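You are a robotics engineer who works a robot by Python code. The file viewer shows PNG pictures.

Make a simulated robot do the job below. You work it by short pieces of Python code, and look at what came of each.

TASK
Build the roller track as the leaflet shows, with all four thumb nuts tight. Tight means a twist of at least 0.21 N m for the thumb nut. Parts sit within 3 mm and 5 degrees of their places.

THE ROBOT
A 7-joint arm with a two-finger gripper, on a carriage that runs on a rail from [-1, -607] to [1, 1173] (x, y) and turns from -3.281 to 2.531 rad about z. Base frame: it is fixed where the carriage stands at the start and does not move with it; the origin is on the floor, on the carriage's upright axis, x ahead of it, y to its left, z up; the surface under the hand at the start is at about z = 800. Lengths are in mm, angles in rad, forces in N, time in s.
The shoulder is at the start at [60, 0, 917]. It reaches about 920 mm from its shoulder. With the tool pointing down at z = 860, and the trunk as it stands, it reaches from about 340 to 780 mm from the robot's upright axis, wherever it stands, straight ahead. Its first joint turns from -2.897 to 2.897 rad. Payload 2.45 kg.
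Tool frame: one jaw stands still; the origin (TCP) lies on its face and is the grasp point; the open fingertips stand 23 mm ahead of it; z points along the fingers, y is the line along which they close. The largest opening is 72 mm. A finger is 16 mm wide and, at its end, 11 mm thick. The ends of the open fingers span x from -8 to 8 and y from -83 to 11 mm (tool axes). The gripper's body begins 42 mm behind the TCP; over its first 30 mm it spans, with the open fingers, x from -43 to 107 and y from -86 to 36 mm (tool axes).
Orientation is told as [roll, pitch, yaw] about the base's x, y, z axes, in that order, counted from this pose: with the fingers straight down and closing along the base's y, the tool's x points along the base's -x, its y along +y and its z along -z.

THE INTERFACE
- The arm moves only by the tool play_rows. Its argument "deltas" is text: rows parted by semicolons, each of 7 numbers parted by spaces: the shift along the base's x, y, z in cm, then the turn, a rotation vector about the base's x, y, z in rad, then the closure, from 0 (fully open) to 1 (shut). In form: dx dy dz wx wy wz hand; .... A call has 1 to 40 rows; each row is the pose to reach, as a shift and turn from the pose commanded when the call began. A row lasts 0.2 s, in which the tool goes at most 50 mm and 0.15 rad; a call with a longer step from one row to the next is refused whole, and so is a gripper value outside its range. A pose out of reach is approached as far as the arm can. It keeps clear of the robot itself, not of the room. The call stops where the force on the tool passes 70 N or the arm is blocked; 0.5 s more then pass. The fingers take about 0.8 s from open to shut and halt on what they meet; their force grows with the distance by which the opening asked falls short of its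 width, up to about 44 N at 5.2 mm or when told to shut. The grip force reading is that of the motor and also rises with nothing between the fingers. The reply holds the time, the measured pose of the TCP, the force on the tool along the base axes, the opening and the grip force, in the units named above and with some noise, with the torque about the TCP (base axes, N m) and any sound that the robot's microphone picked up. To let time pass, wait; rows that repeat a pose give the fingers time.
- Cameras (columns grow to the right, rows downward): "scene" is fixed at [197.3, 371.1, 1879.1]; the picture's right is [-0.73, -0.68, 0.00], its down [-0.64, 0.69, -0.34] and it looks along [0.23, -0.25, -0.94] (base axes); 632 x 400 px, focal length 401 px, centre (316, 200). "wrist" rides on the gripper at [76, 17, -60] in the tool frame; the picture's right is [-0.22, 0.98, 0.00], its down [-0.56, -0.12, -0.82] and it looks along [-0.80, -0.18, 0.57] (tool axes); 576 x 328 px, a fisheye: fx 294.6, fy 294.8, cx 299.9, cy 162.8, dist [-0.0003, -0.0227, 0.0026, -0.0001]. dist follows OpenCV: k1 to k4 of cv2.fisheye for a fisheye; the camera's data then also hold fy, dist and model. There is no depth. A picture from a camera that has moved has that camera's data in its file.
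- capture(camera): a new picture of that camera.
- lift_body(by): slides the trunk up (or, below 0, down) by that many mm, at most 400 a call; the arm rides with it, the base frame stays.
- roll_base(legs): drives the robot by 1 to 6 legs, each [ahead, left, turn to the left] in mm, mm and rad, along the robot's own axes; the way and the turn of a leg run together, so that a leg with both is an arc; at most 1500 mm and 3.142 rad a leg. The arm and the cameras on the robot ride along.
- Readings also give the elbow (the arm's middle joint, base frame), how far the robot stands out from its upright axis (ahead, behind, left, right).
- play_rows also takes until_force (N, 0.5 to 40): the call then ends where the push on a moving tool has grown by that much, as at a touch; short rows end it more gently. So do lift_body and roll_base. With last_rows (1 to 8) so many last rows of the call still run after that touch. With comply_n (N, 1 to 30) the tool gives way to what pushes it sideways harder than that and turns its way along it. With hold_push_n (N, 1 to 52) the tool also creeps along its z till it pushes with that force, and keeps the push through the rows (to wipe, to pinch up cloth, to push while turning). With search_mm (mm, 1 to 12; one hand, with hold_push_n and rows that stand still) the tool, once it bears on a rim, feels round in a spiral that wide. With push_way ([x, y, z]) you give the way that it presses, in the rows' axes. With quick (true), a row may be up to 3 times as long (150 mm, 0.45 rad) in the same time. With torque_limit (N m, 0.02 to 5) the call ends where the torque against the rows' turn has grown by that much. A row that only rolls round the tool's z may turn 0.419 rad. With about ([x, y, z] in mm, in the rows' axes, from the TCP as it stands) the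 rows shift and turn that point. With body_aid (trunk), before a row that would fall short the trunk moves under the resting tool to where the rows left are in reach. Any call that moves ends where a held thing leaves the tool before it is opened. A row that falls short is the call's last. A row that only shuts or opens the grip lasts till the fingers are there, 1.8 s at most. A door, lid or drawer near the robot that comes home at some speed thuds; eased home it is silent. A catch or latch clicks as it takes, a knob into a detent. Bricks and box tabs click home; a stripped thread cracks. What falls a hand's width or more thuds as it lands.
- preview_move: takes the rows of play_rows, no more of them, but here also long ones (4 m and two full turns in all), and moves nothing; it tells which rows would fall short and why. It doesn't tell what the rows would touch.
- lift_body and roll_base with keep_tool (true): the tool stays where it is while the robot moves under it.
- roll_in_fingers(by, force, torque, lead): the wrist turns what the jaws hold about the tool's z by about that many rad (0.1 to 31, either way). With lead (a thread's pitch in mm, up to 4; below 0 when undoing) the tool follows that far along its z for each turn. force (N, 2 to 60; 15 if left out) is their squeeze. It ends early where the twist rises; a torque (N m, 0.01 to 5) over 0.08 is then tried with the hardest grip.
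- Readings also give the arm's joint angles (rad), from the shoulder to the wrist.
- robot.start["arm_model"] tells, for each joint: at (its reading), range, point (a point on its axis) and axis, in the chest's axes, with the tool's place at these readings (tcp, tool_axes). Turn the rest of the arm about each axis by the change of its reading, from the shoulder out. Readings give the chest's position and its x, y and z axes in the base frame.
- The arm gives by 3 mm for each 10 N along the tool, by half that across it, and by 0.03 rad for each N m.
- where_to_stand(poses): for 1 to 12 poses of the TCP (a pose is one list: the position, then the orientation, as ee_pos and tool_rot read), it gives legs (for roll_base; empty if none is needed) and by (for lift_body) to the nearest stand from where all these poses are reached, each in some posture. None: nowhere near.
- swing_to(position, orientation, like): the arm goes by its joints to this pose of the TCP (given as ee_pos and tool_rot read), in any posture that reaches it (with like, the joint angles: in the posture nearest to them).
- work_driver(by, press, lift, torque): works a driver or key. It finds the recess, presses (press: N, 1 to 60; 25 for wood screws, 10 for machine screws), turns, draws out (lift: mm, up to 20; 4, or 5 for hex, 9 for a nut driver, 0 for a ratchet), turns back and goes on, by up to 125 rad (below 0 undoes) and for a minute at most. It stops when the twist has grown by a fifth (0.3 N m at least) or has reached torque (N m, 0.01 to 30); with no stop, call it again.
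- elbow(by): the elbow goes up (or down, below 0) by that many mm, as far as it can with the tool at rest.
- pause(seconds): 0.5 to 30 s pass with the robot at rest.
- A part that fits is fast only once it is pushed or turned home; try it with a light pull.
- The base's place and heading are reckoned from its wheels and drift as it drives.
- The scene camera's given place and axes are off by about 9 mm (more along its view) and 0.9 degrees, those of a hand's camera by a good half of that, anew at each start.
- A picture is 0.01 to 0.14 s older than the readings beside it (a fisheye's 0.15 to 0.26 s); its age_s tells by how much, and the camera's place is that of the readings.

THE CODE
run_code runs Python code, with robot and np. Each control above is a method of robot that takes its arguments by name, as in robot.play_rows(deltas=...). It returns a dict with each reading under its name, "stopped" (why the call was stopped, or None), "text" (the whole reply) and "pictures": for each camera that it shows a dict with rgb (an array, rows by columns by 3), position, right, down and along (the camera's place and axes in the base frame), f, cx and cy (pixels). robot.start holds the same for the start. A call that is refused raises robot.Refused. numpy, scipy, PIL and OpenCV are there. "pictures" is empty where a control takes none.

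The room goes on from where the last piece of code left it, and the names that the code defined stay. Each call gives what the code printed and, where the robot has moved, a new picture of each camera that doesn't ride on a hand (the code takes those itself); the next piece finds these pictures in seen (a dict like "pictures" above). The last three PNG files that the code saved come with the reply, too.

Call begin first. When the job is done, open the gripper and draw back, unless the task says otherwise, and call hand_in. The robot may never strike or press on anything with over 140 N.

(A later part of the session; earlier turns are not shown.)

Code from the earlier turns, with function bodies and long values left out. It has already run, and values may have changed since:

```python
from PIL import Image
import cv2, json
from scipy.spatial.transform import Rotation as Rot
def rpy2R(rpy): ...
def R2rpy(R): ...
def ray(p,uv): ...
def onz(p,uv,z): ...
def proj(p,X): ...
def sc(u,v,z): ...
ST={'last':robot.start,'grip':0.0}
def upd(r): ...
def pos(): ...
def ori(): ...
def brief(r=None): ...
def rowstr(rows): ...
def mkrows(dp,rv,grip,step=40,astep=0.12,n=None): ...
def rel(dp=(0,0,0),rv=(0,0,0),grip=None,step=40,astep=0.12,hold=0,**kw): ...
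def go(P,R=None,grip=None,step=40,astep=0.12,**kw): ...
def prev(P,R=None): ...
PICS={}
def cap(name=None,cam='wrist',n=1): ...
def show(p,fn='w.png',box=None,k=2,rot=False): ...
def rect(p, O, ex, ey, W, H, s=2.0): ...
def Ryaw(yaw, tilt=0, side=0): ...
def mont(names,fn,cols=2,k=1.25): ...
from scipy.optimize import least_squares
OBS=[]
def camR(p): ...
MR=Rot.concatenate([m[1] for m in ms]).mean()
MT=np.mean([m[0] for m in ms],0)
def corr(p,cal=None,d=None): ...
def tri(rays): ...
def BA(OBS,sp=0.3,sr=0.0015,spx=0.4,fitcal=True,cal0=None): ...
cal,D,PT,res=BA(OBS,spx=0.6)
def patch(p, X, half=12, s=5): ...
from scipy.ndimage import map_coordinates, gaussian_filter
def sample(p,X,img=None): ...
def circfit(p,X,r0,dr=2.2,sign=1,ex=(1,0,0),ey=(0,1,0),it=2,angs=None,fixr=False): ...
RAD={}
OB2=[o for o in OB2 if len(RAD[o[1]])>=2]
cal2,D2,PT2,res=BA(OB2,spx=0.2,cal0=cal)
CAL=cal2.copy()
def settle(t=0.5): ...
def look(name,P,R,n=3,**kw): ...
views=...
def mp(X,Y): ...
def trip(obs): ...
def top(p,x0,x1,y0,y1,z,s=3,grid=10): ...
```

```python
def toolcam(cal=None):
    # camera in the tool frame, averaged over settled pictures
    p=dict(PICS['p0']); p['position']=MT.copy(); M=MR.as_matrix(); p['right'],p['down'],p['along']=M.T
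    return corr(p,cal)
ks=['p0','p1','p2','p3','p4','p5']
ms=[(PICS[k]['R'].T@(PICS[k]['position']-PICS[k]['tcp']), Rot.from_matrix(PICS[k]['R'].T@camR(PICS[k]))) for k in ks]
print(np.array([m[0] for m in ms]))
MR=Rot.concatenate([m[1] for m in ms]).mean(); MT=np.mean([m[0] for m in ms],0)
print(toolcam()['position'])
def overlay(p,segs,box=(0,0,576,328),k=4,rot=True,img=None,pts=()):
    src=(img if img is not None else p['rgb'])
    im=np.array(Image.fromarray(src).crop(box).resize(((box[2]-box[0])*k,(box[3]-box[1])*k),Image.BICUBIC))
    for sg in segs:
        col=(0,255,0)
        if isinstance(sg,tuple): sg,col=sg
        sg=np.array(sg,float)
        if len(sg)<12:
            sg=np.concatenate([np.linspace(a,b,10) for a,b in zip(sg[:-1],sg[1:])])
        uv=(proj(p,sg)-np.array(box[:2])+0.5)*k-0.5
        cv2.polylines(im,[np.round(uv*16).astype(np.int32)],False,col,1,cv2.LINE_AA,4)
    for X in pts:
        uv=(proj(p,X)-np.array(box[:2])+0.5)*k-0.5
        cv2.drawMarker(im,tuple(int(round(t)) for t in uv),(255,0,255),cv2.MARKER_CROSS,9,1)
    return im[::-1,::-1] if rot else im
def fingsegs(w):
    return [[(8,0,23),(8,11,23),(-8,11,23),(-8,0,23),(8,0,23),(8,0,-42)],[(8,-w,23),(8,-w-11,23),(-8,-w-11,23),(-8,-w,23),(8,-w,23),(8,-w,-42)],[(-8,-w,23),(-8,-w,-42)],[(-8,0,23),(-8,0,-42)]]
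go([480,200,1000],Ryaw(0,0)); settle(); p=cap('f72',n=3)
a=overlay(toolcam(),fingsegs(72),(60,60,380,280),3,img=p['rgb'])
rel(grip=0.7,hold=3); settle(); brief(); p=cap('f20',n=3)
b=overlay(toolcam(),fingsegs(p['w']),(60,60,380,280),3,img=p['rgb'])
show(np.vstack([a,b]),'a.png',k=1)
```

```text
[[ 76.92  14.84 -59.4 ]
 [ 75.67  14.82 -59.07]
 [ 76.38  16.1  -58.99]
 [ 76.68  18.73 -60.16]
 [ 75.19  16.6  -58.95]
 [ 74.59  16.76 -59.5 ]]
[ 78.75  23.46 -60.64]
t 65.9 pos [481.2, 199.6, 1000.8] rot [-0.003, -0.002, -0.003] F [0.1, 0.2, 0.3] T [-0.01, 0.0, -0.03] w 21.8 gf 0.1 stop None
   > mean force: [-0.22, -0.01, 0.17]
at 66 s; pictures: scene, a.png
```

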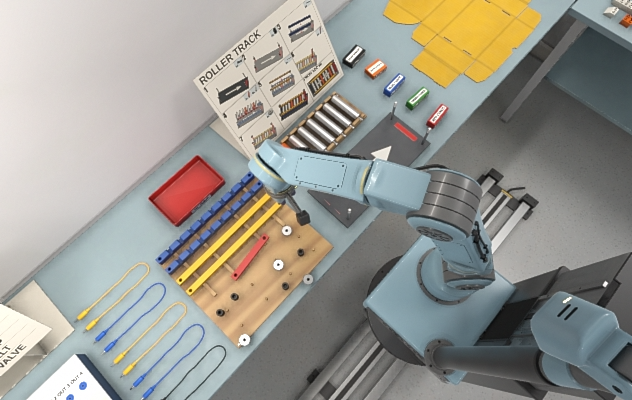

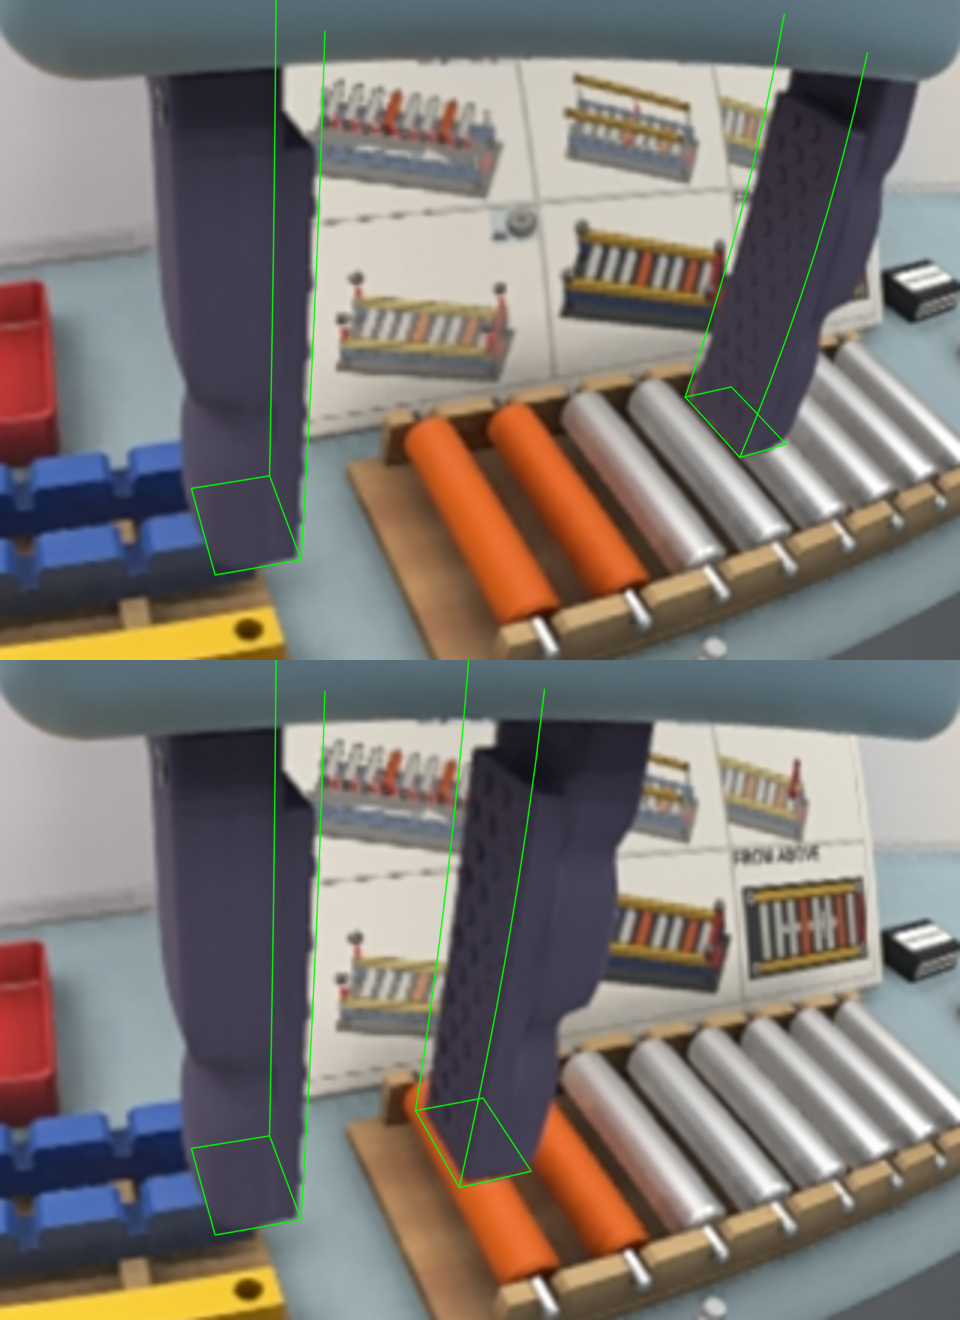

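```python
rel(grip=0,hold=2)
go([400,280,960],Ryaw(0,0.3)); go([385,275,905],Ryaw(0,0.2)); settle()
def feats(p,names,PTS):
    out={}
    for n in names:
        X=PTS[n]; u=proj(p,X)
        if not(10<u[0]<566 and 10<u[1]<235): continue
        if 265<u[0]<335 and u[1]>80: continue
        Xc,r_,e=circfit(p,X,4.3,it=3)
        if e<0.3: out[n]=proj(p,Xc)
    return out
log=[]; cum=np.zeros(3)
for d in [(0,0,0),(0.5,0,0),(0.5,0,0),(1,0,0),(2,0,0),(-2,0,0),(-1,0,0),(-1,0,0),(0,1,0),(0,1,0),(0,-2,0),(0,0,2),(0,0,-2),(10,0,0),(-10,0,0),(0,10,0),(0,-10,0)]:
    rel(d); settle(); cum=cum+d; p=cap(n=2)
    q=corr(p); f=feats(q,['N1','N2','S1','S2','S3','Ra','Rb','Y2a'],PT2)
    log.append((cum.copy(),p,f))
    if len(log)==1: ref={n:onz(q,u,PT2[n][2]) for n,u in f.items()}; q0=q; print(list(f))
    ns=[n for n in f if n in ref]
    def fr(x):
        qq=dict(q0); qq['position']=q0['position']+x[:3]; M=Rot.from_rotvec(x[3:]).as_matrix()@camR(q0); qq['right'],qq['down'],qq['along']=M.T
        return np.concatenate([(proj(qq,np.array([ref[n] for n in ns]))-np.array([f[n] for n in ns])).ravel()/0.07,x[3:]/0.002])
    x=least_squares(fr,np.zeros(6),x_scale='jac').x
    print(cum,'ee',p['tcp']-log[0][1]['tcp'],ST['last']['tool_rot'],'cam',p['position']-log[0][1]['position'],Rot.from_matrix(camR(p)@camR(log[0][1]).T).as_rotvec()*1000,'img',x[:3],x[3:]*1000,len(ns))
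show(p,'a.png',rot=True)
```

```text
['N1', 'N2', 'S1', 'S3', 'Rb', 'Y2a']
[0. 0. 0.] ee [0. 0. 0.] [0.003, 0.206, 0.004] cam [0. 0. 0.] [0. 0. 0.] img [-0. -0. -0.] [-0. -0.  0.] 6
[0.5 0.  0. ] ee [0. 0. 0.] [0.003, 0.205, 0.004] cam [0. 0. 0.] [ 0.03 -0.   -0.08] img [ 0.03 -0.06  0.05] [0.13 0.24 0.17] 6
[1. 0. 0.] ee [-0.6  0.4  1.2] [0.003, 0.205, 0.004] cam [0.  0.3 0.9] [ 2.11 -2.04 -1.83] img [ 0.83 -0.01  0.75] [ 0.34 -0.13  0.27] 6
[2. 0. 0.] ee [ 1.7 -0.7  0.5] [0.005, 0.205, 0.004] cam [1.1 0.  0.2] [ 0.48 -2.5  -0.64] img [ 2.05 -0.2   0.53] [ 1.   -1.89  0.74] 6
[4. 0. 0.] ee [ 3.1 -0.6  1.4] [0.004, 0.202, 0.003] cam [ 2.4 -0.4  1. ] [-0.14 -1.48  0.19] img [ 3.55 -0.27  0.65] [ 0.97 -1.05  0.36] 6
[2. 0. 0.] ee [ 1.4 -0.4  0.1] [0.005, 0.202, 0.003] cam [0.  0.3 1.5] [ 1.43 -1.41 -0.14] img [ 1.99 -0.24  0.45] [ 1.22 -2.21  0.8 ] 6
[1. 0. 0.] ee [ 1.2 -0.7  2.8] [0.004, 0.202, 0.003] cam [-0.5  0.4  0.8] [ 0.43 -1.45 -0.84] img [ 0.9  -0.02  0.81] [0.39 0.11 0.3 ] 6
[0. 0. 0.] ee [-2.  -0.3  0. ] [0.003, 0.206, 0.003] cam [-2.  -0.1  0. ] [ 0.74 -1.69 -1.74] img [-0.4   0.03  0.96] [0.57 0.96 0.29] 5
[0. 1. 0.] ee [0.2 1.5 0.3] [0.003, 0.203, 0.004] cam [0.5 0.5 2.1] [ 0.14 -1.55 -0.24] img [0.24 0.69 0.77] [ 0.47 -0.38  0.69] 5
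[0. 2. 0.] ee [-0.6  3.   0.4] [0.003, 0.203, 0.004] cam [-0.4  2.3  1.3] [0.05 0.23 1.19] img [0.4  2.2  0.91] [0.14 0.63 0.07] 6
[0. 0. 0.] ee [-0.4  0.1  0.1] [0.004, 0.202, 0.004] cam [-0.2  0.3  1.3] [-0.41 -1.51 -1.24] img [ 0.23 -0.03  0.81] [0.39 0.69 0.06] 6
[0. 0. 2.] ee [ 0.2 -0.4  3.3] [0.005, 0.202, 0.004] cam [-0.3  1.2  3. ] [ 1.24 -1.24  0.3 ] img [-0.06 -0.01  2.54] [ 0.62 -1.48  0.61] 6
[0. 0. 0.] ee [ 0.3 -1.2  2.3] [0.004, 0.205, 0.005] cam [ 0.1 -0.4  0.8] [ 0.33 -3.08  0.26] img [0.11 0.08 1.24] [ 0.21 -0.1   0.16] 6
[10.  0.  0.] ee [8.4 0.8 0.5] [0.004, 0.205, 0.005] cam [ 9.  -0.8  1.7] [ 1.07 -1.12 -0.25] img [9.72 0.23 1.04] [ 0.23 -0.93  0.49] 5
[0. 0. 0.] ee [-2.3 -0.3  0.8] [0.005, 0.204, 0.004] cam [-1.3  1.   0. ] [-0.08 -2.35  0.21] img [0.34 0.46 1.07] [0.32 0.49 0.55] 5
[ 0. 10.  0.] ee [1.2 9.6 1.1] [0.004, 0.206, 0.004] cam [ 0.1 10.1  1.2] [-0.19 -0.9  -1.29] img [ 0.45 10.12  0.96] [ 0.05 -0.23  0.36] 6
[0. 0. 0.] ee [-0.3 -0.9  1. ] [0.003, 0.206, 0.004] cam [0.2 0.9 1.5] [-0.17  0.91 -2.19] img [0.27 0.1  0.88] [-0.03 -0.12  0.06] 6
at 87 s; pictures: scene, a.png
```

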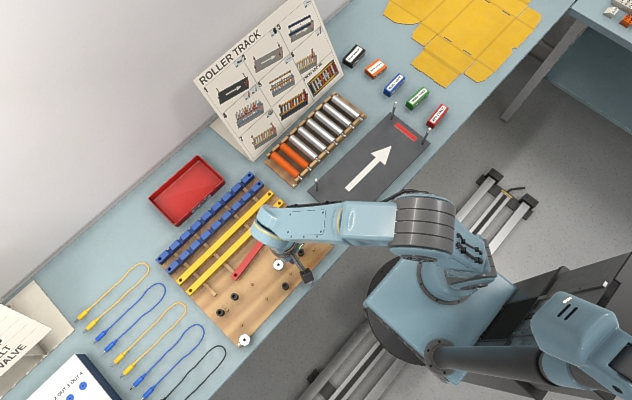

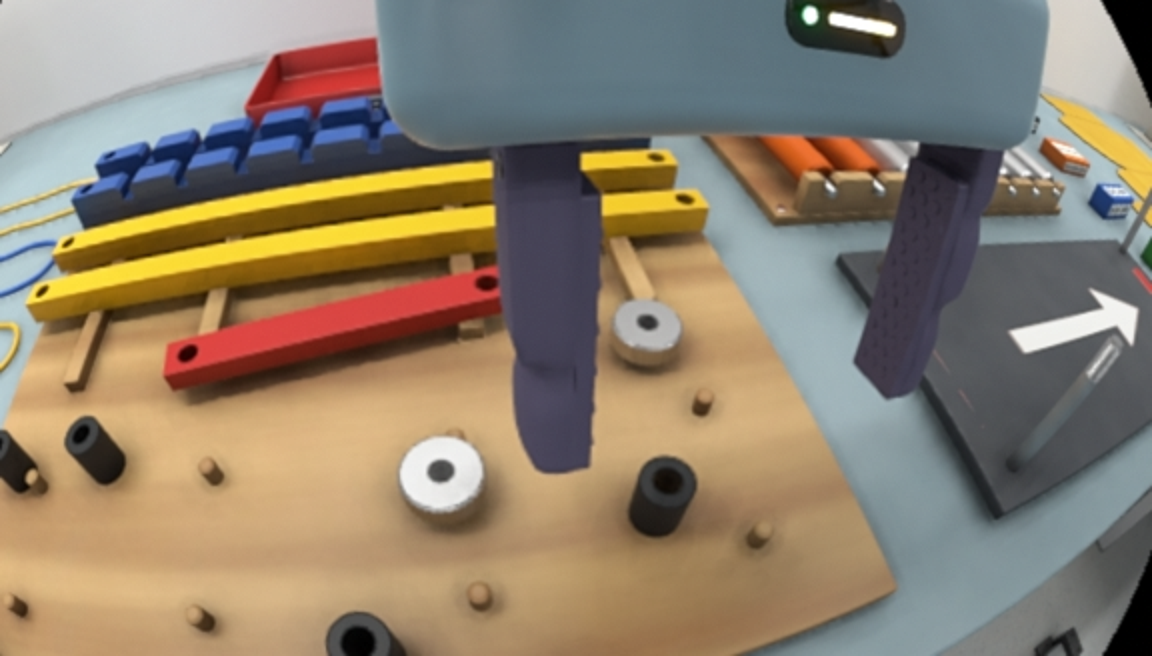

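```python
allp=[l[1] for l in log]+[PICS[k] for k in ks]+[PICS['f72']]
ms=[(p['R'].T@(p['position']-p['tcp']), Rot.from_matrix(p['R'].T@camR(p))) for p in allp]
print(np.mean([m[0] for m in ms],0), np.std([m[0] for m in ms],0))
MR=Rot.concatenate([m[1] for m in ms]).mean(); MT=np.mean([m[0] for m in ms],0); print(MR.as_matrix().round(4))
E={'P':np.mean([l[1]['tcp']-l[0] for l in log],0)+log[-1][0],'v':0.3**2,'Rc':Rot.from_matrix([l[1]['R'] for l in log]).mean().as_matrix(),'vr':0.003**2,'fresh':False}
E['R']=E['Rc'].copy()
def pos(): return E['P'].copy()
def ori(): return E['Rc'].copy()
def resync(r):
    ST['last']=r; E['P']=np.array(r['ee_pos'],float); E['v']=1.2**2; E['Rc']=rpy2R(r['tool_rot']); E['R']=E['Rc'].copy(); E['vr']=0.004**2; E['fresh']=True
    return r
def play(rows,**kw):
    r=robot.play_rows(deltas=rowstr(rows),**kw); ST['last']=r; ST['grip']=rows[-1][6]
    dp=np.array(rows[-1][:3])*10; rv=np.array(rows[-1][3:6]); dR=Rot.from_rotvec(rv).as_matrix()
    Pn=E['P']+dp
    if 'about' in kw: ab=np.array(kw['about'],float); Pn=Pn+ab-dR@ab
    Rn=dR@E['Rc']
    special=any(k in kw for k in ('comply_n','hold_push_n','search_mm'))
    if r['stopped'] or special or 'out of reach' in r['text'] or np.linalg.norm(Pn-r['ee_pos'])>6:
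        Rold=Rn; resync(r)
        if np.linalg.norm(rv)<1e-6 and not special and Rot.from_matrix(Rold@E['Rc'].T).magnitude()<0.012: E['Rc']=Rold
    else:
        L=np.linalg.norm(dp)+200*np.linalg.norm(rv)
        E['P']=Pn; E['Rc']=Rn; E['R']=dR@E['R']
        if L>0: E['v']+=min(0.2**2+(0.005*L)**2,0.7**2); E['vr']+=(2e-6*L)**2; E['fresh']=True
    return r
def rel(dp=(0,0,0),rv=(0,0,0),grip=None,step=40,astep=0.12,hold=0,**kw):
    if grip is None: grip=ST['grip']
    rows=mkrows(np.array(dp,float),np.array(rv,float),grip,step,astep)
    rows+= [rows[-1]]*hold
    assert len(rows)<=40,len(rows)
    return play(rows,**kw)
def settle(t=0.5):
    r=robot.pause(seconds=t); ST['last']=r
    if E['fresh']:
        p=robot.capture(camera='wrist')['pictures']['wrist']
        R1=rpy2R(r['tool_rot']); R2=camR(p)@MR.as_matrix().T
        Rm=Rot.from_matrix([R1,R2]).mean(weights=[0.65,0.35]).as_matrix()
        z=0.42*np.array(r['ee_pos'])+0.58*(p['position']-Rm@MT); vz=0.47**2
        K=E['v']/(E['v']+vz); E['P']=E['P']+K*(z-E['P']); E['v']*=1-K
        E['R']=Rm
        K=E['vr']/(E['vr']+0.003**2); E['Rc']=Rot.from_rotvec(K*Rot.from_matrix(Rm@E['Rc'].T).as_rotvec()).as_matrix()@E['Rc']; E['vr']*=1-K
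        E['fresh']=False
    return r
def cap(name=None,cam='wrist',n=2):
    ps=[robot.capture(camera=cam)['pictures'][cam] for _ in range(n)]
    p=dict(ps[-1])
    if n>1: p['rgb']=np.mean([q['rgb'].astype(np.float32) for q in ps],0).round().astype(np.uint8)
    if cam=='wrist':
        p['tcp']=pos(); p['R']=E['R'].copy(); p['w']=ST['last']['gripper_width']
        p['position']=p['tcp']+p['R']@MT; p['right'],p['down'],p['along']=(p['R']@MR.as_matrix()).T
    if name: PICS[name]=p
    return p
def mv(P,R=None,**kw):
    r=go(P,R,**kw)
    if r['stopped'] or 'out of reach' in r['text']: brief(r); raise RuntimeError('move stopped')
    return r
def look(name,P,R,n=3,**kw):
    mv(P,R,**kw); settle(); return cap(name,n=n)
STUD={'A':np.array([489.2,76.8,886]),'B':np.array([365,81,886.]),'C':np.array([481,-254,891.]),'D':np.array([356,-250,891.])}
mv([400,270,980],Ryaw(0,0))
def over(X,yaw,h=50,off=(0,-25),tilt=0):
    R=Ryaw(yaw,tilt); return np.array(X)+Ryaw(yaw)@np.array([-off[0],-off[1],-h]),R
for n in 'AC':
    for i,yaw in enumerate([0,-1.0,-2.0] if n=='A' else [-2.0,-1.0,0]):
        look('s%s%d'%(n,i),*over(STUD[n],yaw,50,(0,-20)))
mont(['sA0','sA1','sA2','sC0','sC1','sC2'],'a.png')
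```

```text
[ 76.11  15.68 -59.38] [0.72 1.07 0.91]
[[-0.22 -0.56 -0.8 ]
 [ 0.98 -0.13 -0.18]
 [-0.   -0.82  0.57]]
at 103 s; pictures: scene, a.png
```

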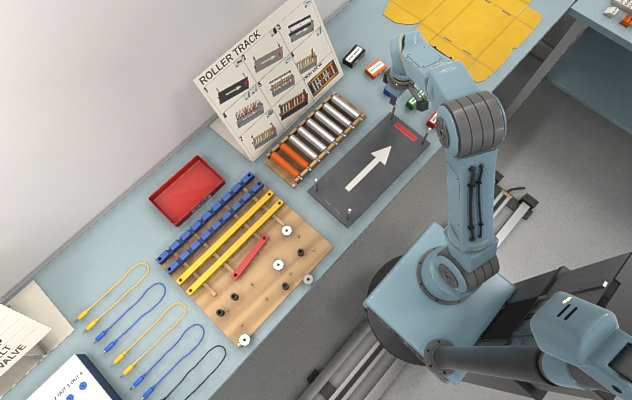

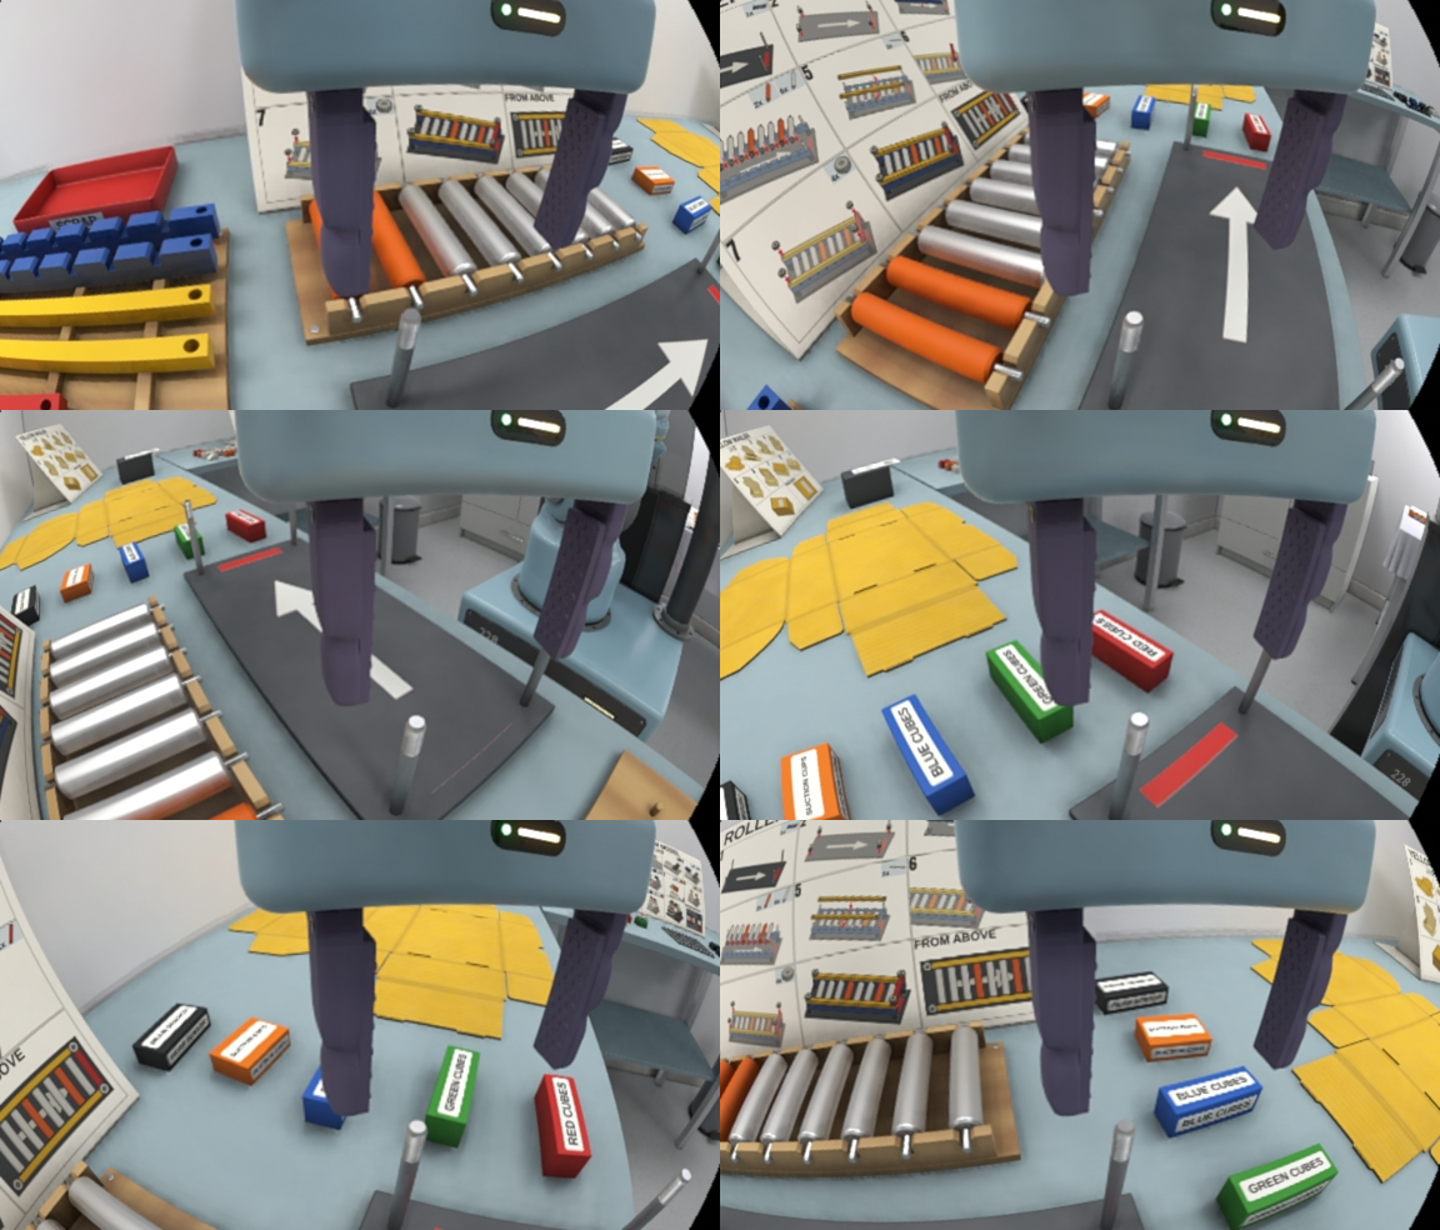

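```python
allp=[l[1] for l in log]+[PICS[k] for k in PICS if k[0] in 'pcbl' or k=='f72']
A=np.vstack([np.hstack([p['R'],np.eye(3)]) for p in allp]); b=np.concatenate([p['position']-p['tcp'] for p in allp])
x=np.linalg.lstsq(A,b,rcond=None)[0]; print(x,np.std(A@x-b),np.sqrt(np.diag(np.linalg.inv(A.T@A)))*np.std(A@x-b))
A2=np.vstack([A,np.hstack([np.eye(3),np.zeros((3,3))])*0.8/0.29]); b2=np.concatenate([b,np.array([76,17,-60])*0.8/0.29])
x=np.linalg.lstsq(A2,b2,rcond=None)[0]; print(x)
MTold=MT.copy(); MT=x[:3]; BIAS=x[3:]
def resync(r):
    ST['last']=r; E['P']=np.array(r['ee_pos'],float)+BIAS; E['v']=1.2**2; E['Rc']=rpy2R(r['tool_rot']); E['R']=E['Rc'].copy(); E['vr']=0.004**2; E['fresh']=True
    return r
def settle(t=0.5):
    r=robot.pause(seconds=t); ST['last']=r
    if E['fresh']:
        p=robot.capture(camera='wrist')['pictures']['wrist']
        R1=rpy2R(r['tool_rot']); R2=camR(p)@MR.as_matrix().T
        Rm=Rot.from_matrix([R1,R2]).mean(weights=[0.65,0.35]).as_matrix()
        z=0.42*(np.array(r['ee_pos'])+BIAS)+0.58*(p['position']-Rm@MT); vz=0.47**2
        K=E['v']/(E['v']+vz); E['P']=E['P']+K*(z-E['P']); E['v']*=1-K
        E['R']=Rm
        K=E['vr']/(E['vr']+0.003**2); E['Rc']=Rot.from_rotvec(K*Rot.from_matrix(Rm@E['Rc'].T).as_rotvec()).as_matrix()@E['Rc']; E['vr']*=1-K
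        E['fresh']=False
    return r
E['P']+=BIAS
for n in 'DB':
    for i,yaw in enumerate([0.6,-0.5,-1.57] if n=='D' else [-2.0,-1.2,-0.4]):
        P,R=over(STUD[n],yaw,50,(0,-20))
        try:
            look('s%s%d'%(n,i),P,R); print(n,i,ST['last']['joint angles'])
        except RuntimeError as e: print(n,i,e); settle(); cap('s%s%d'%(n,i))
mont(['sD0','sD1','sD2','sB0','sB1','sB2'],'a.png')
```

```text
[ 76.58  16.9  -59.88   0.3   -1.23  -0.64] 0.7672255671801511 [0.27 0.18 0.64 0.19 0.19 0.67]
[ 76.4   16.93 -59.88   0.16  -1.25  -0.59]
D 0 [0.438, 0.164, -0.274, 2.149, -0.201, 0.977, -1.606]
D 1 [0.286, 0.204, -0.415, 2.101, -0.155, 0.997, -0.529]
D 2 [0.117, 0.278, -0.654, 2.044, -0.063, 1.033, 0.405]
B 0 [-0.592, 0.096, -0.396, 2.26, -0.19, 0.929, 1.913]
B 1 [-0.548, 0.099, -0.298, 2.246, -0.204, 0.939, 1.176]
B 2 [-0.508, 0.082, -0.206, 2.265, -0.223, 0.932, 0.438]
at 118 s; pictures: scene, a.png
```

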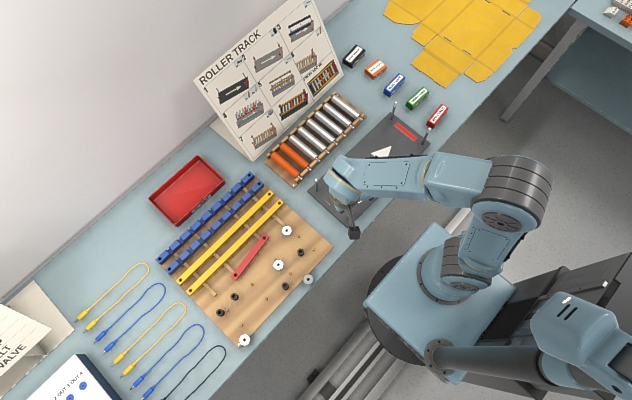

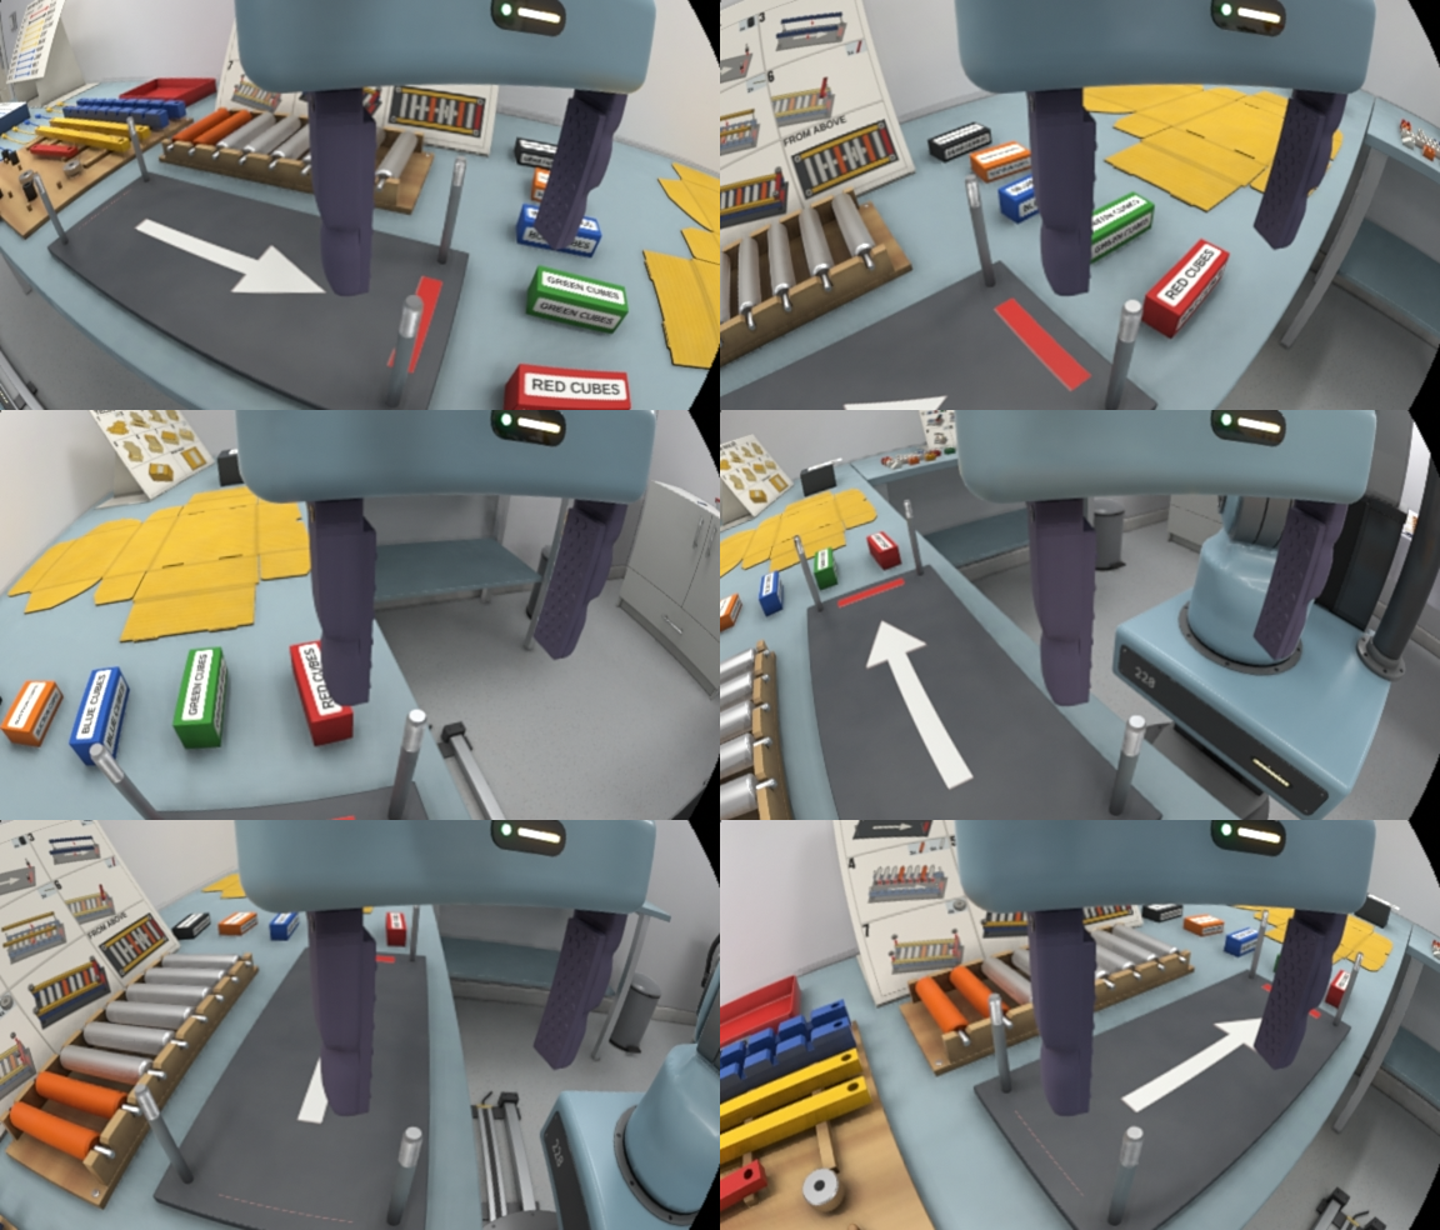

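```python
tips={'A':dict(sA0=(411,315),sA1=(1134,317),sA2=(416,722)),'C':dict(sC0=(1139,718),sC1=(417,1127),sC2=(1125,1126)),'D':dict(sD0=(413,301),sD1=(1131,305),sD2=(417,716)),'B':dict(sB0=(1137,721),sB1=(412,1133),sB2=(1134,1133))}
def circ(X,r,ex=(1,0,0),ey=(0,1,0),n=40):
    a=np.linspace(0,2*np.pi,n); return np.array(X)+r*(np.cos(a)[:,None]*np.array(ex)+np.sin(a)[:,None]*np.array(ey))
def zoom(p,X,segs=(),h=(20,20),k=8,pts=(),dv=0):
    u,v=np.round(proj(p,X)).astype(int); v+=dv
    return overlay(p,list(segs),(u-h[0],v-h[1],u+h[0],v+h[1]),k,pts=pts)
rowsI=[]
for n,o in tips.items():
    X,e=trip([(v,mp(*uv)) for v,uv in o.items()]); print(n,X,e); STUD[n]=X
    rowsI.append(np.hstack([zoom(corr(PICS[v]),X,[circ(X,3.3),(circ(X-[0,0,20],4),(255,0,0))],(22,24),8,dv=-12) for v in o]))
show(np.vstack(rowsI),'a.png',k=1)
for a,b in ('AB','CD','AC','BD','AD','BC'): d=STUD[a]-STUD[b]; print(a,b,d,np.linalg.norm(d[:2]))
```

```text
A [488.18  77.67 886.94] [0.3, 0.5, 0.4]
C [ 479.85 -251.42  897.97] [0.3, 0.6, 0.6]
D [ 356.23 -248.04  897.69] [0.3, 0.4, 0.1]
B [364.85  81.41 887.74] [0.9, 0.8, 0.2]
A B [123.33  -3.74  -0.8 ] 123.38693712486415
C D [123.62  -3.37   0.27] 123.66153956453181
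A C [  8.33 329.09 -11.03] 329.1945139360972
B D [  8.62 329.45  -9.96] 329.56427837387713
A D [131.95 325.72 -10.76] 351.427453262302
B C [-115.    332.82  -10.23] 352.1316324149273
at 118 s; pictures: a.png
```

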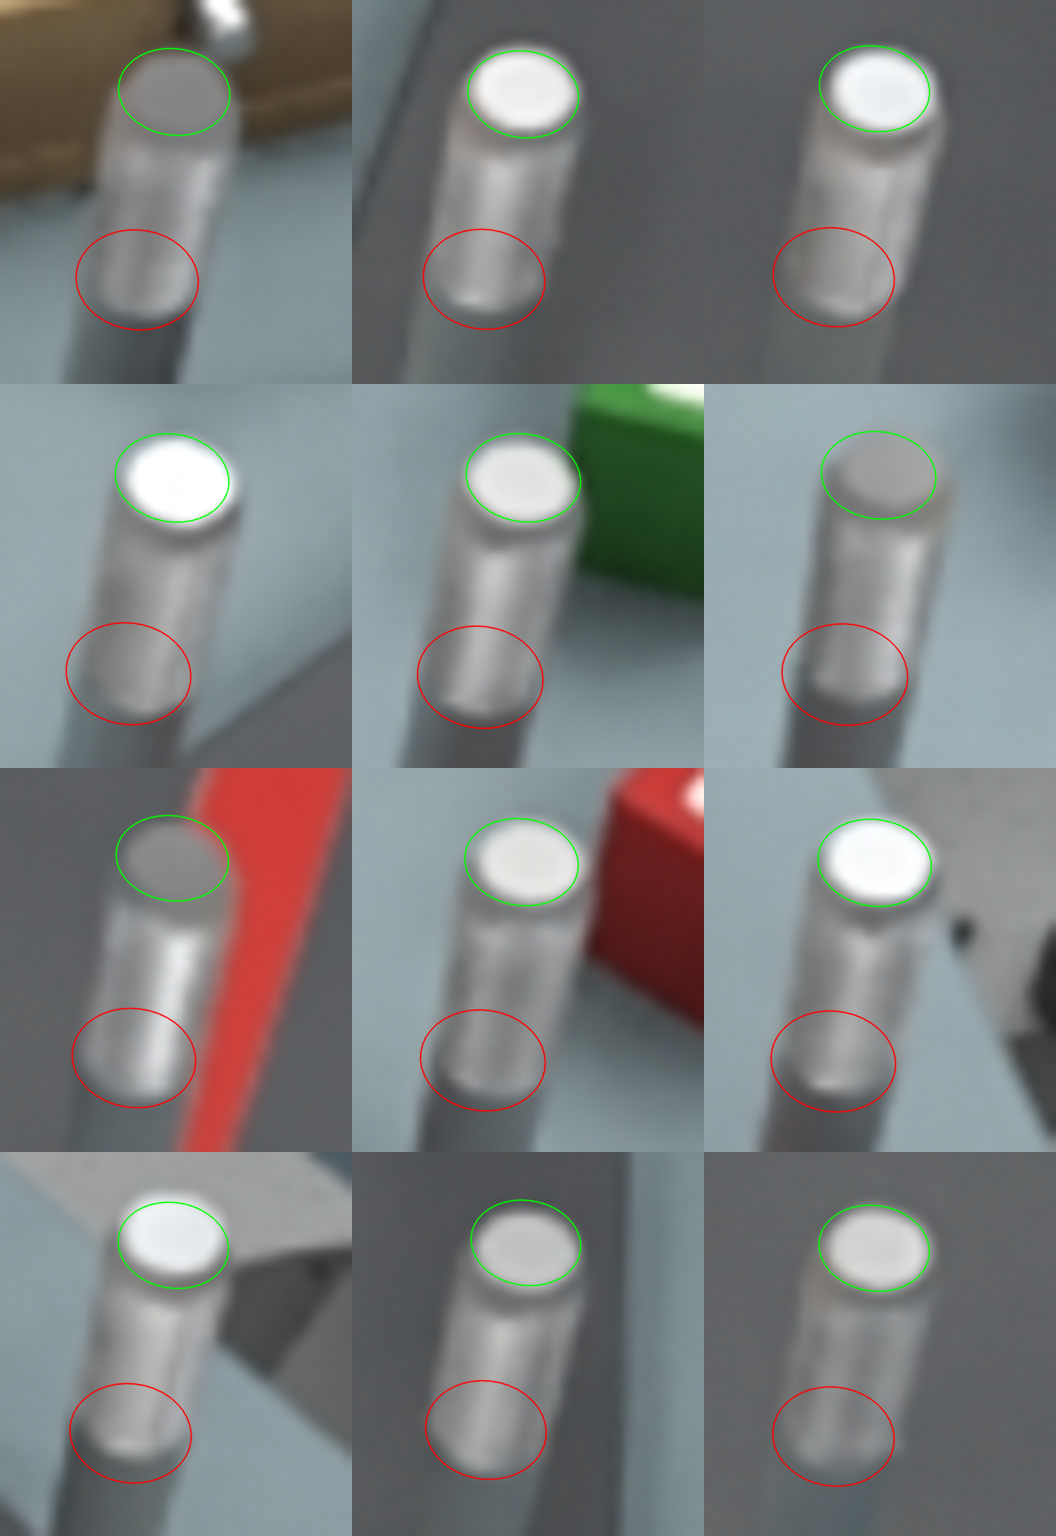

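```python
def q2(v): return corr(PICS[v],CAL,D2[v]) if v in D2 else corr(PICS[v])
def m25(X,Y): return np.array([575.5-X/2.5,327.5-Y/2.5])
def trip(obs):
    rs=[(q2(v)['position'],ray(q2(v),uv)) for v,uv in obs]
    X=tri(rs); return X,[round(float(np.linalg.norm(np.cross(X-o,d))),1) for o,d in rs]
print('board corner',trip([('b0',m25(1017,719)),('b1',m25(1114,594)),('c0',mp(526,205)),('c4',mp(553,1081)),('c3',mp(1244,616))]))
ims=[]
for v,n in (('c5','S3'),('c9','S4'),('c8','S1'),('c10','S4'),('b1','S4'),('c5','S4')):
    X=PT2[n]; q=q2(v)
    ims.append(zoom(q,X-[0,0,10],[circ(X,8.5),(circ(X-[0,0,24],8.5),(255,0,0))],(28,28),6))
for v,n in (('c8','N2'),('c5','N1'),('c8','N3'),('c7','N3'),('c2','N3'),('c10','N4')):
    X=PT2.get(n,PT[n]); q=q2(v)
    ims.append(zoom(q,X-[0,0,5],[circ(X,13),(circ(X-[0,0,16],13),(255,0,0))],(28,28),6))
show(np.vstack([np.hstack(ims[i:i+4]) for i in (0,4,8)]),'a.png',k=1)
show(top(q2('b0'),310,520,170,530,806,3.5),'b.png',k=1)
```

```text
board corner (array([340.57, 168.87, 807.1 ]), [0.3, 0.6, 1.1, 0.8, 0.7])
at 118 s; pictures: a.png, b.png
```

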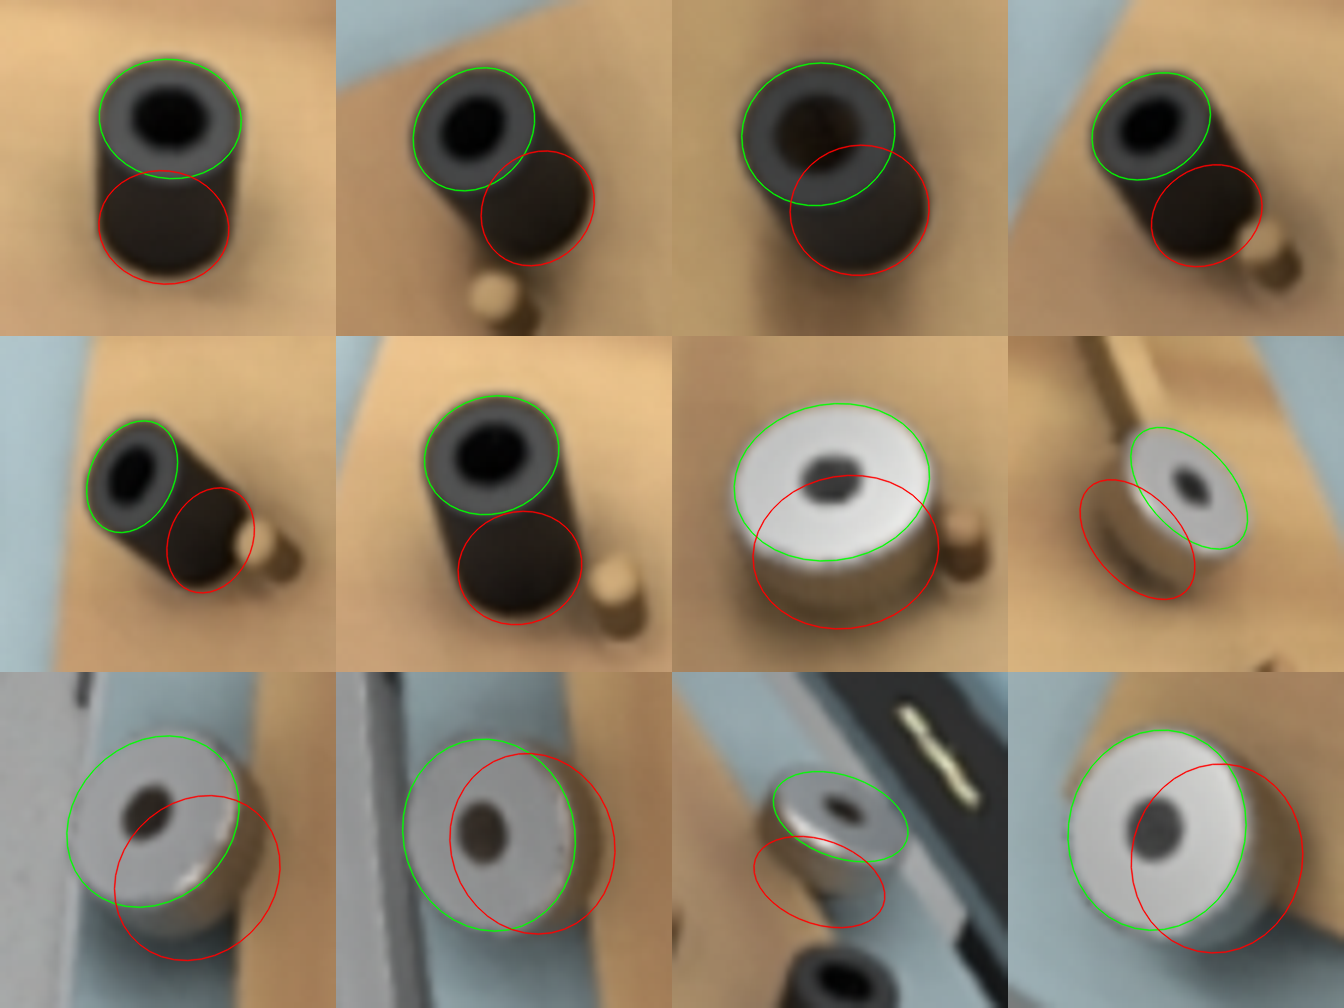

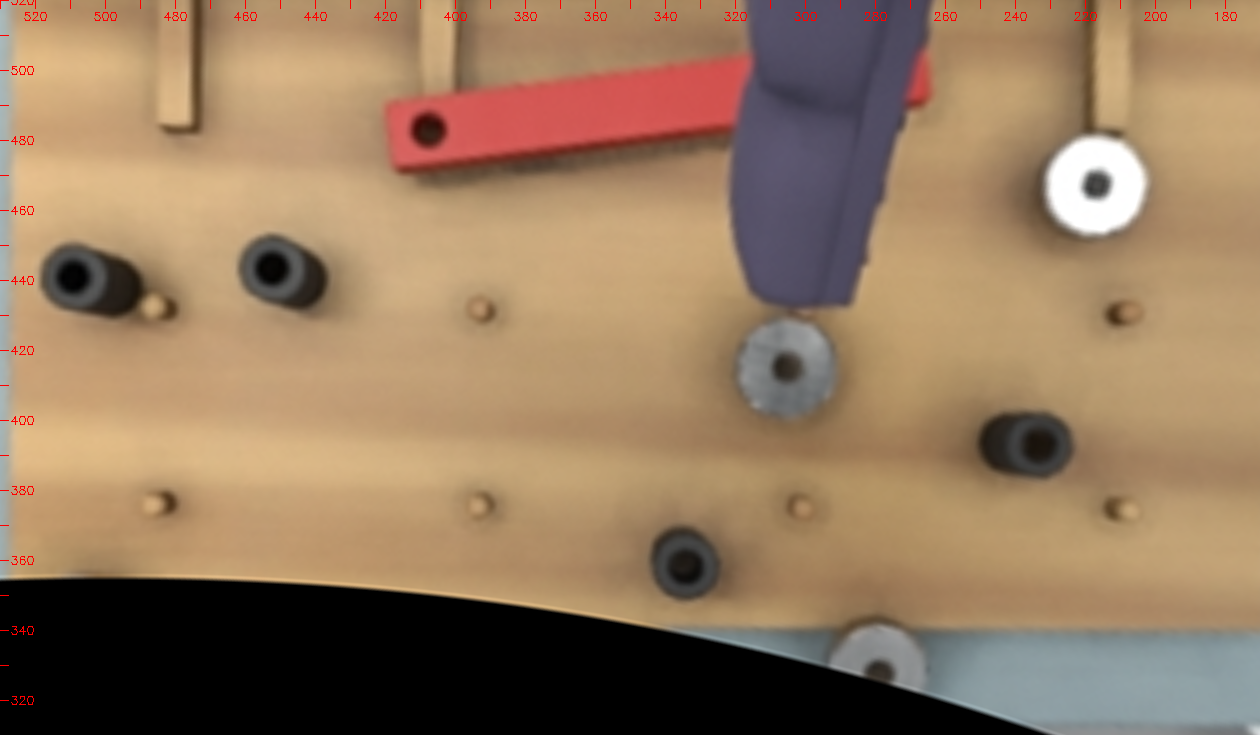

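```python
def G(w): return float(np.clip(1-w/72.,0,1))
def tcp_for(X,R,t):  # TCP position such that base point X lies at tool coords t
    return np.array(X,float)-R@np.array(t,float)
def intool(X,p=None):
    return (p['R'].T@(np.array(X)-p['tcp'])) if p else E['R'].T@(np.array(X)-pos())
def grip_to(w,step=4.5,final=None):
    w0=72*(1-ST['grip']); n=max(1,int(abs(w-w0)//step))
    rows=[[0]*6+[G(x)] for x in np.linspace(w0,w,n+1)[1:]]
    rows.append(rows[-1])
    return play(rows)
SAFE=960
def travel(P,R,z=SAFE,grip=None):
    p0=pos()
    if p0[2]<z-1: mv([p0[0],p0[1],z])
    mv([P[0],P[1],max(z,P[2])],R,grip=grip)
    if P[2]<z-1: mv(P,R)
def hover_spacer(n,yaw=0):
    R=Ryaw(yaw); X=PT2[n]
    travel(tcp_for(X,R,(0,-14,23+8)),R,grip=G(34)); settle(); p=cap('h'+n); q=corr(p)
    Xc,r_,e=circfit(q,X,4.5,it=3); print(n,Xc,Xc-X,r_,e)
    show(zoom(q,X,[circ(Xc,4.5),circ(Xc,8.5)],(70,50),6),'a.png',k=1)
    return Xc
Xc=hover_spacer('S1')
```

```text
S1 [392.03 242.92 829.36] [-1.39  0.48  0.  ] 4.362948900200755 0.23923605894519495
at 121 s; pictures: scene, a.png
```

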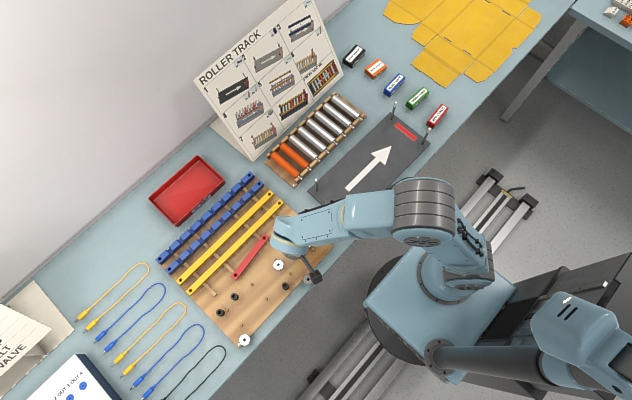

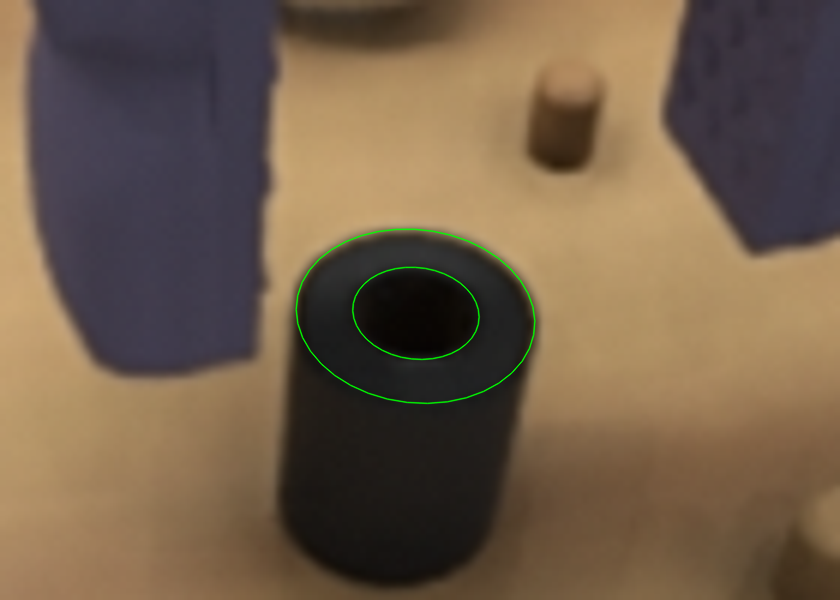

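```python
new=['hS1']
for i,yaw in enumerate([-0.9,-1.8,-2.4,0.9,1.8]):
    R=Ryaw(yaw); look('k%d'%i,tcp_for(PT2['S1'],R,(0,-14,33)),R); new.append('k%d'%i)
for i,(yaw,t) in enumerate([(1.2,(0,-20,65)),(0.0,(0,-20,65)),(-1.4,(0,-20,65)),(-1.4,(-30,-16,33)),(0,(-30,-16,33)),(0,(20,-16,33))]):
    R=Ryaw(yaw); look('m%d'%i,tcp_for(PT2['S1'],R,t),R); new.append('m%d'%i)
def autofeat(v,q,PTS,maxmm=1.3):
    out=[]
    w=PICS[v]['w']; tq=toolcam()
    mask=np.zeros((328,576),np.uint8)
    for y0,y1 in ((0,16),(-w-18,-w)):
        pts=np.array([(x,y,z) for x in (-9,9) for y in (y0,y1) for z in np.linspace(-42,23,8)],float)
        cv2.fillConvexPoly(mask,cv2.convexHull(proj(tq,pts).astype(np.int32)),1)
    mask[245:,:]=1
    for n,X in PTS.items():
        d=X-q['position']; dist=np.linalg.norm(d)
        if dist/295/(-d[2]/dist)>maxmm: continue
        uv=proj(q,circ(X,6.5))
        if uv[:,0].min()<1 or uv[:,0].max()>574 or uv[:,1].min()<1 or uv[:,1].max()>326: continue
        if mask[uv[:,1].astype(int),uv[:,0].astype(int)].any(): continue
        Xc,r_,e=circfit(q,X,4.3,it=3)
        if e<0.3 and np.linalg.norm(Xc-X)<3.5: out.append((v,n,proj(q,Xc)))
    return out
OB3=list(OB2)
for v in new:
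    o=autofeat(v,corr(PICS[v]),PT2); print(v,[x[1] for x in o]); OB3+=o
cal3,D3,PT3,res=BA(OB3,sp=0.5,sr=0.0013,spx=0.15,cal0=CAL)
for k in D3: print(k,D3[k][:3],D3[k][3:]*1000,len(res[k]),np.abs(res[k]).max().round(2))
for k in PT3: print(k,PT3[k],PT3[k]-PT2[k])
print(toolcam(cal3)['position'])
```

```text
t 133.0 pos [384.9, 249.1, 862.4] rot [0.005, 0.001, 1.291] F [0.1, 0.4, -1.2] T [0.0, 0.01, -0.03] w 34.1 gf 0.0 stop None
   > out of reach, approached as far as the arm can: row 23 (row 23: joint 6, 7 at its end (1 is at the shoulder); short by 3.0 mm and 0.157 rad)
   > joints allow a turn about the tool's z of: [0.0, -6.283]
Traceback (most recent call last):
  File "code20", line 4, in <module>
    R=Ryaw(yaw); look('k%d'%i,tcp_for(PT2['S1'],R,(0,-14,33)),R); new.append('k%d'%i)
                 ~~~~^^^^^^^^^^^^^^^^^^^^^^^^^^^^^^^^^^^^^^^^^^^
  File "code15", line 60, in look
    mv(P,R,**kw); settle(); return cap(name,n=n)
    ~~^^^^^^^^^^
  File "code15", line 57, in mv
    if r['stopped'] or 'out of reach' in r['text']: brief(r); raise RuntimeError('move stopped')
                                                              ^^^^^^^^^^^^^^^^^^^^^^^^^^^^^^^^^^
RuntimeError: move stopped
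at 133 s; pictures: scene
```

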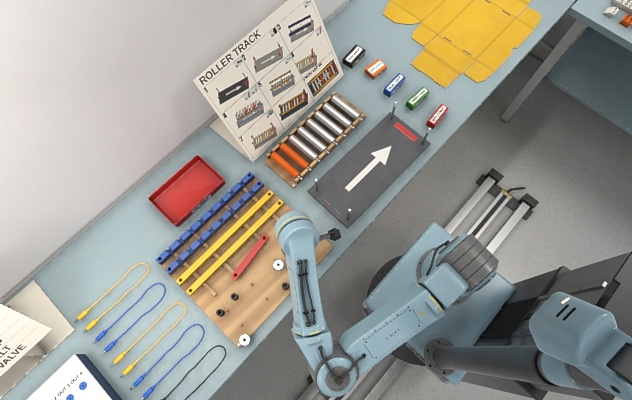

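```python
print(ST['last']['joint angles'],ST['last']['elbow'])
rel((0,0,100)); brief(); print(ST['last']['joint angles'],ST['last']['elbow'])
rel(rv=(0,0,1.5)); brief(); print(ST['last']['joint angles'],ST['last']['elbow'])
```

```text
[-1.454, 1.681, -2.07, 2.121, 0.113, 2.843, 3.03] [141.2, 398.8, 888.5]
t 134.1 pos [382.8, 246.6, 962.8] rot [0.005, 0.003, 1.301] F [-1.1, 0.9, -0.2] T [0.0, 0.02, -0.02] w 34.1 gf 0.1 stop None
   > joints allow a turn about the tool's z of: [0.0, -6.283]
[-1.443, 1.457, -2.164, 1.986, -0.089, 2.841, 3.03] [141.8, 391.8, 982.4]
t 137.0 pos [383.2, 247.5, 961.5] rot [0.002, -0.002, 2.79] F [-0.6, 0.7, -1.3] T [0.02, 0.0, -0.02] w 34.1 gf 0.1 stop None
   > joints allow a turn about the tool's z of: [1.396, -6.283]
[-1.548, 1.278, -2.0, 1.981, 0.271, 2.306, 2.091] [103.1, 385.2, 1049.6]
at 137 s; pictures: scene
```

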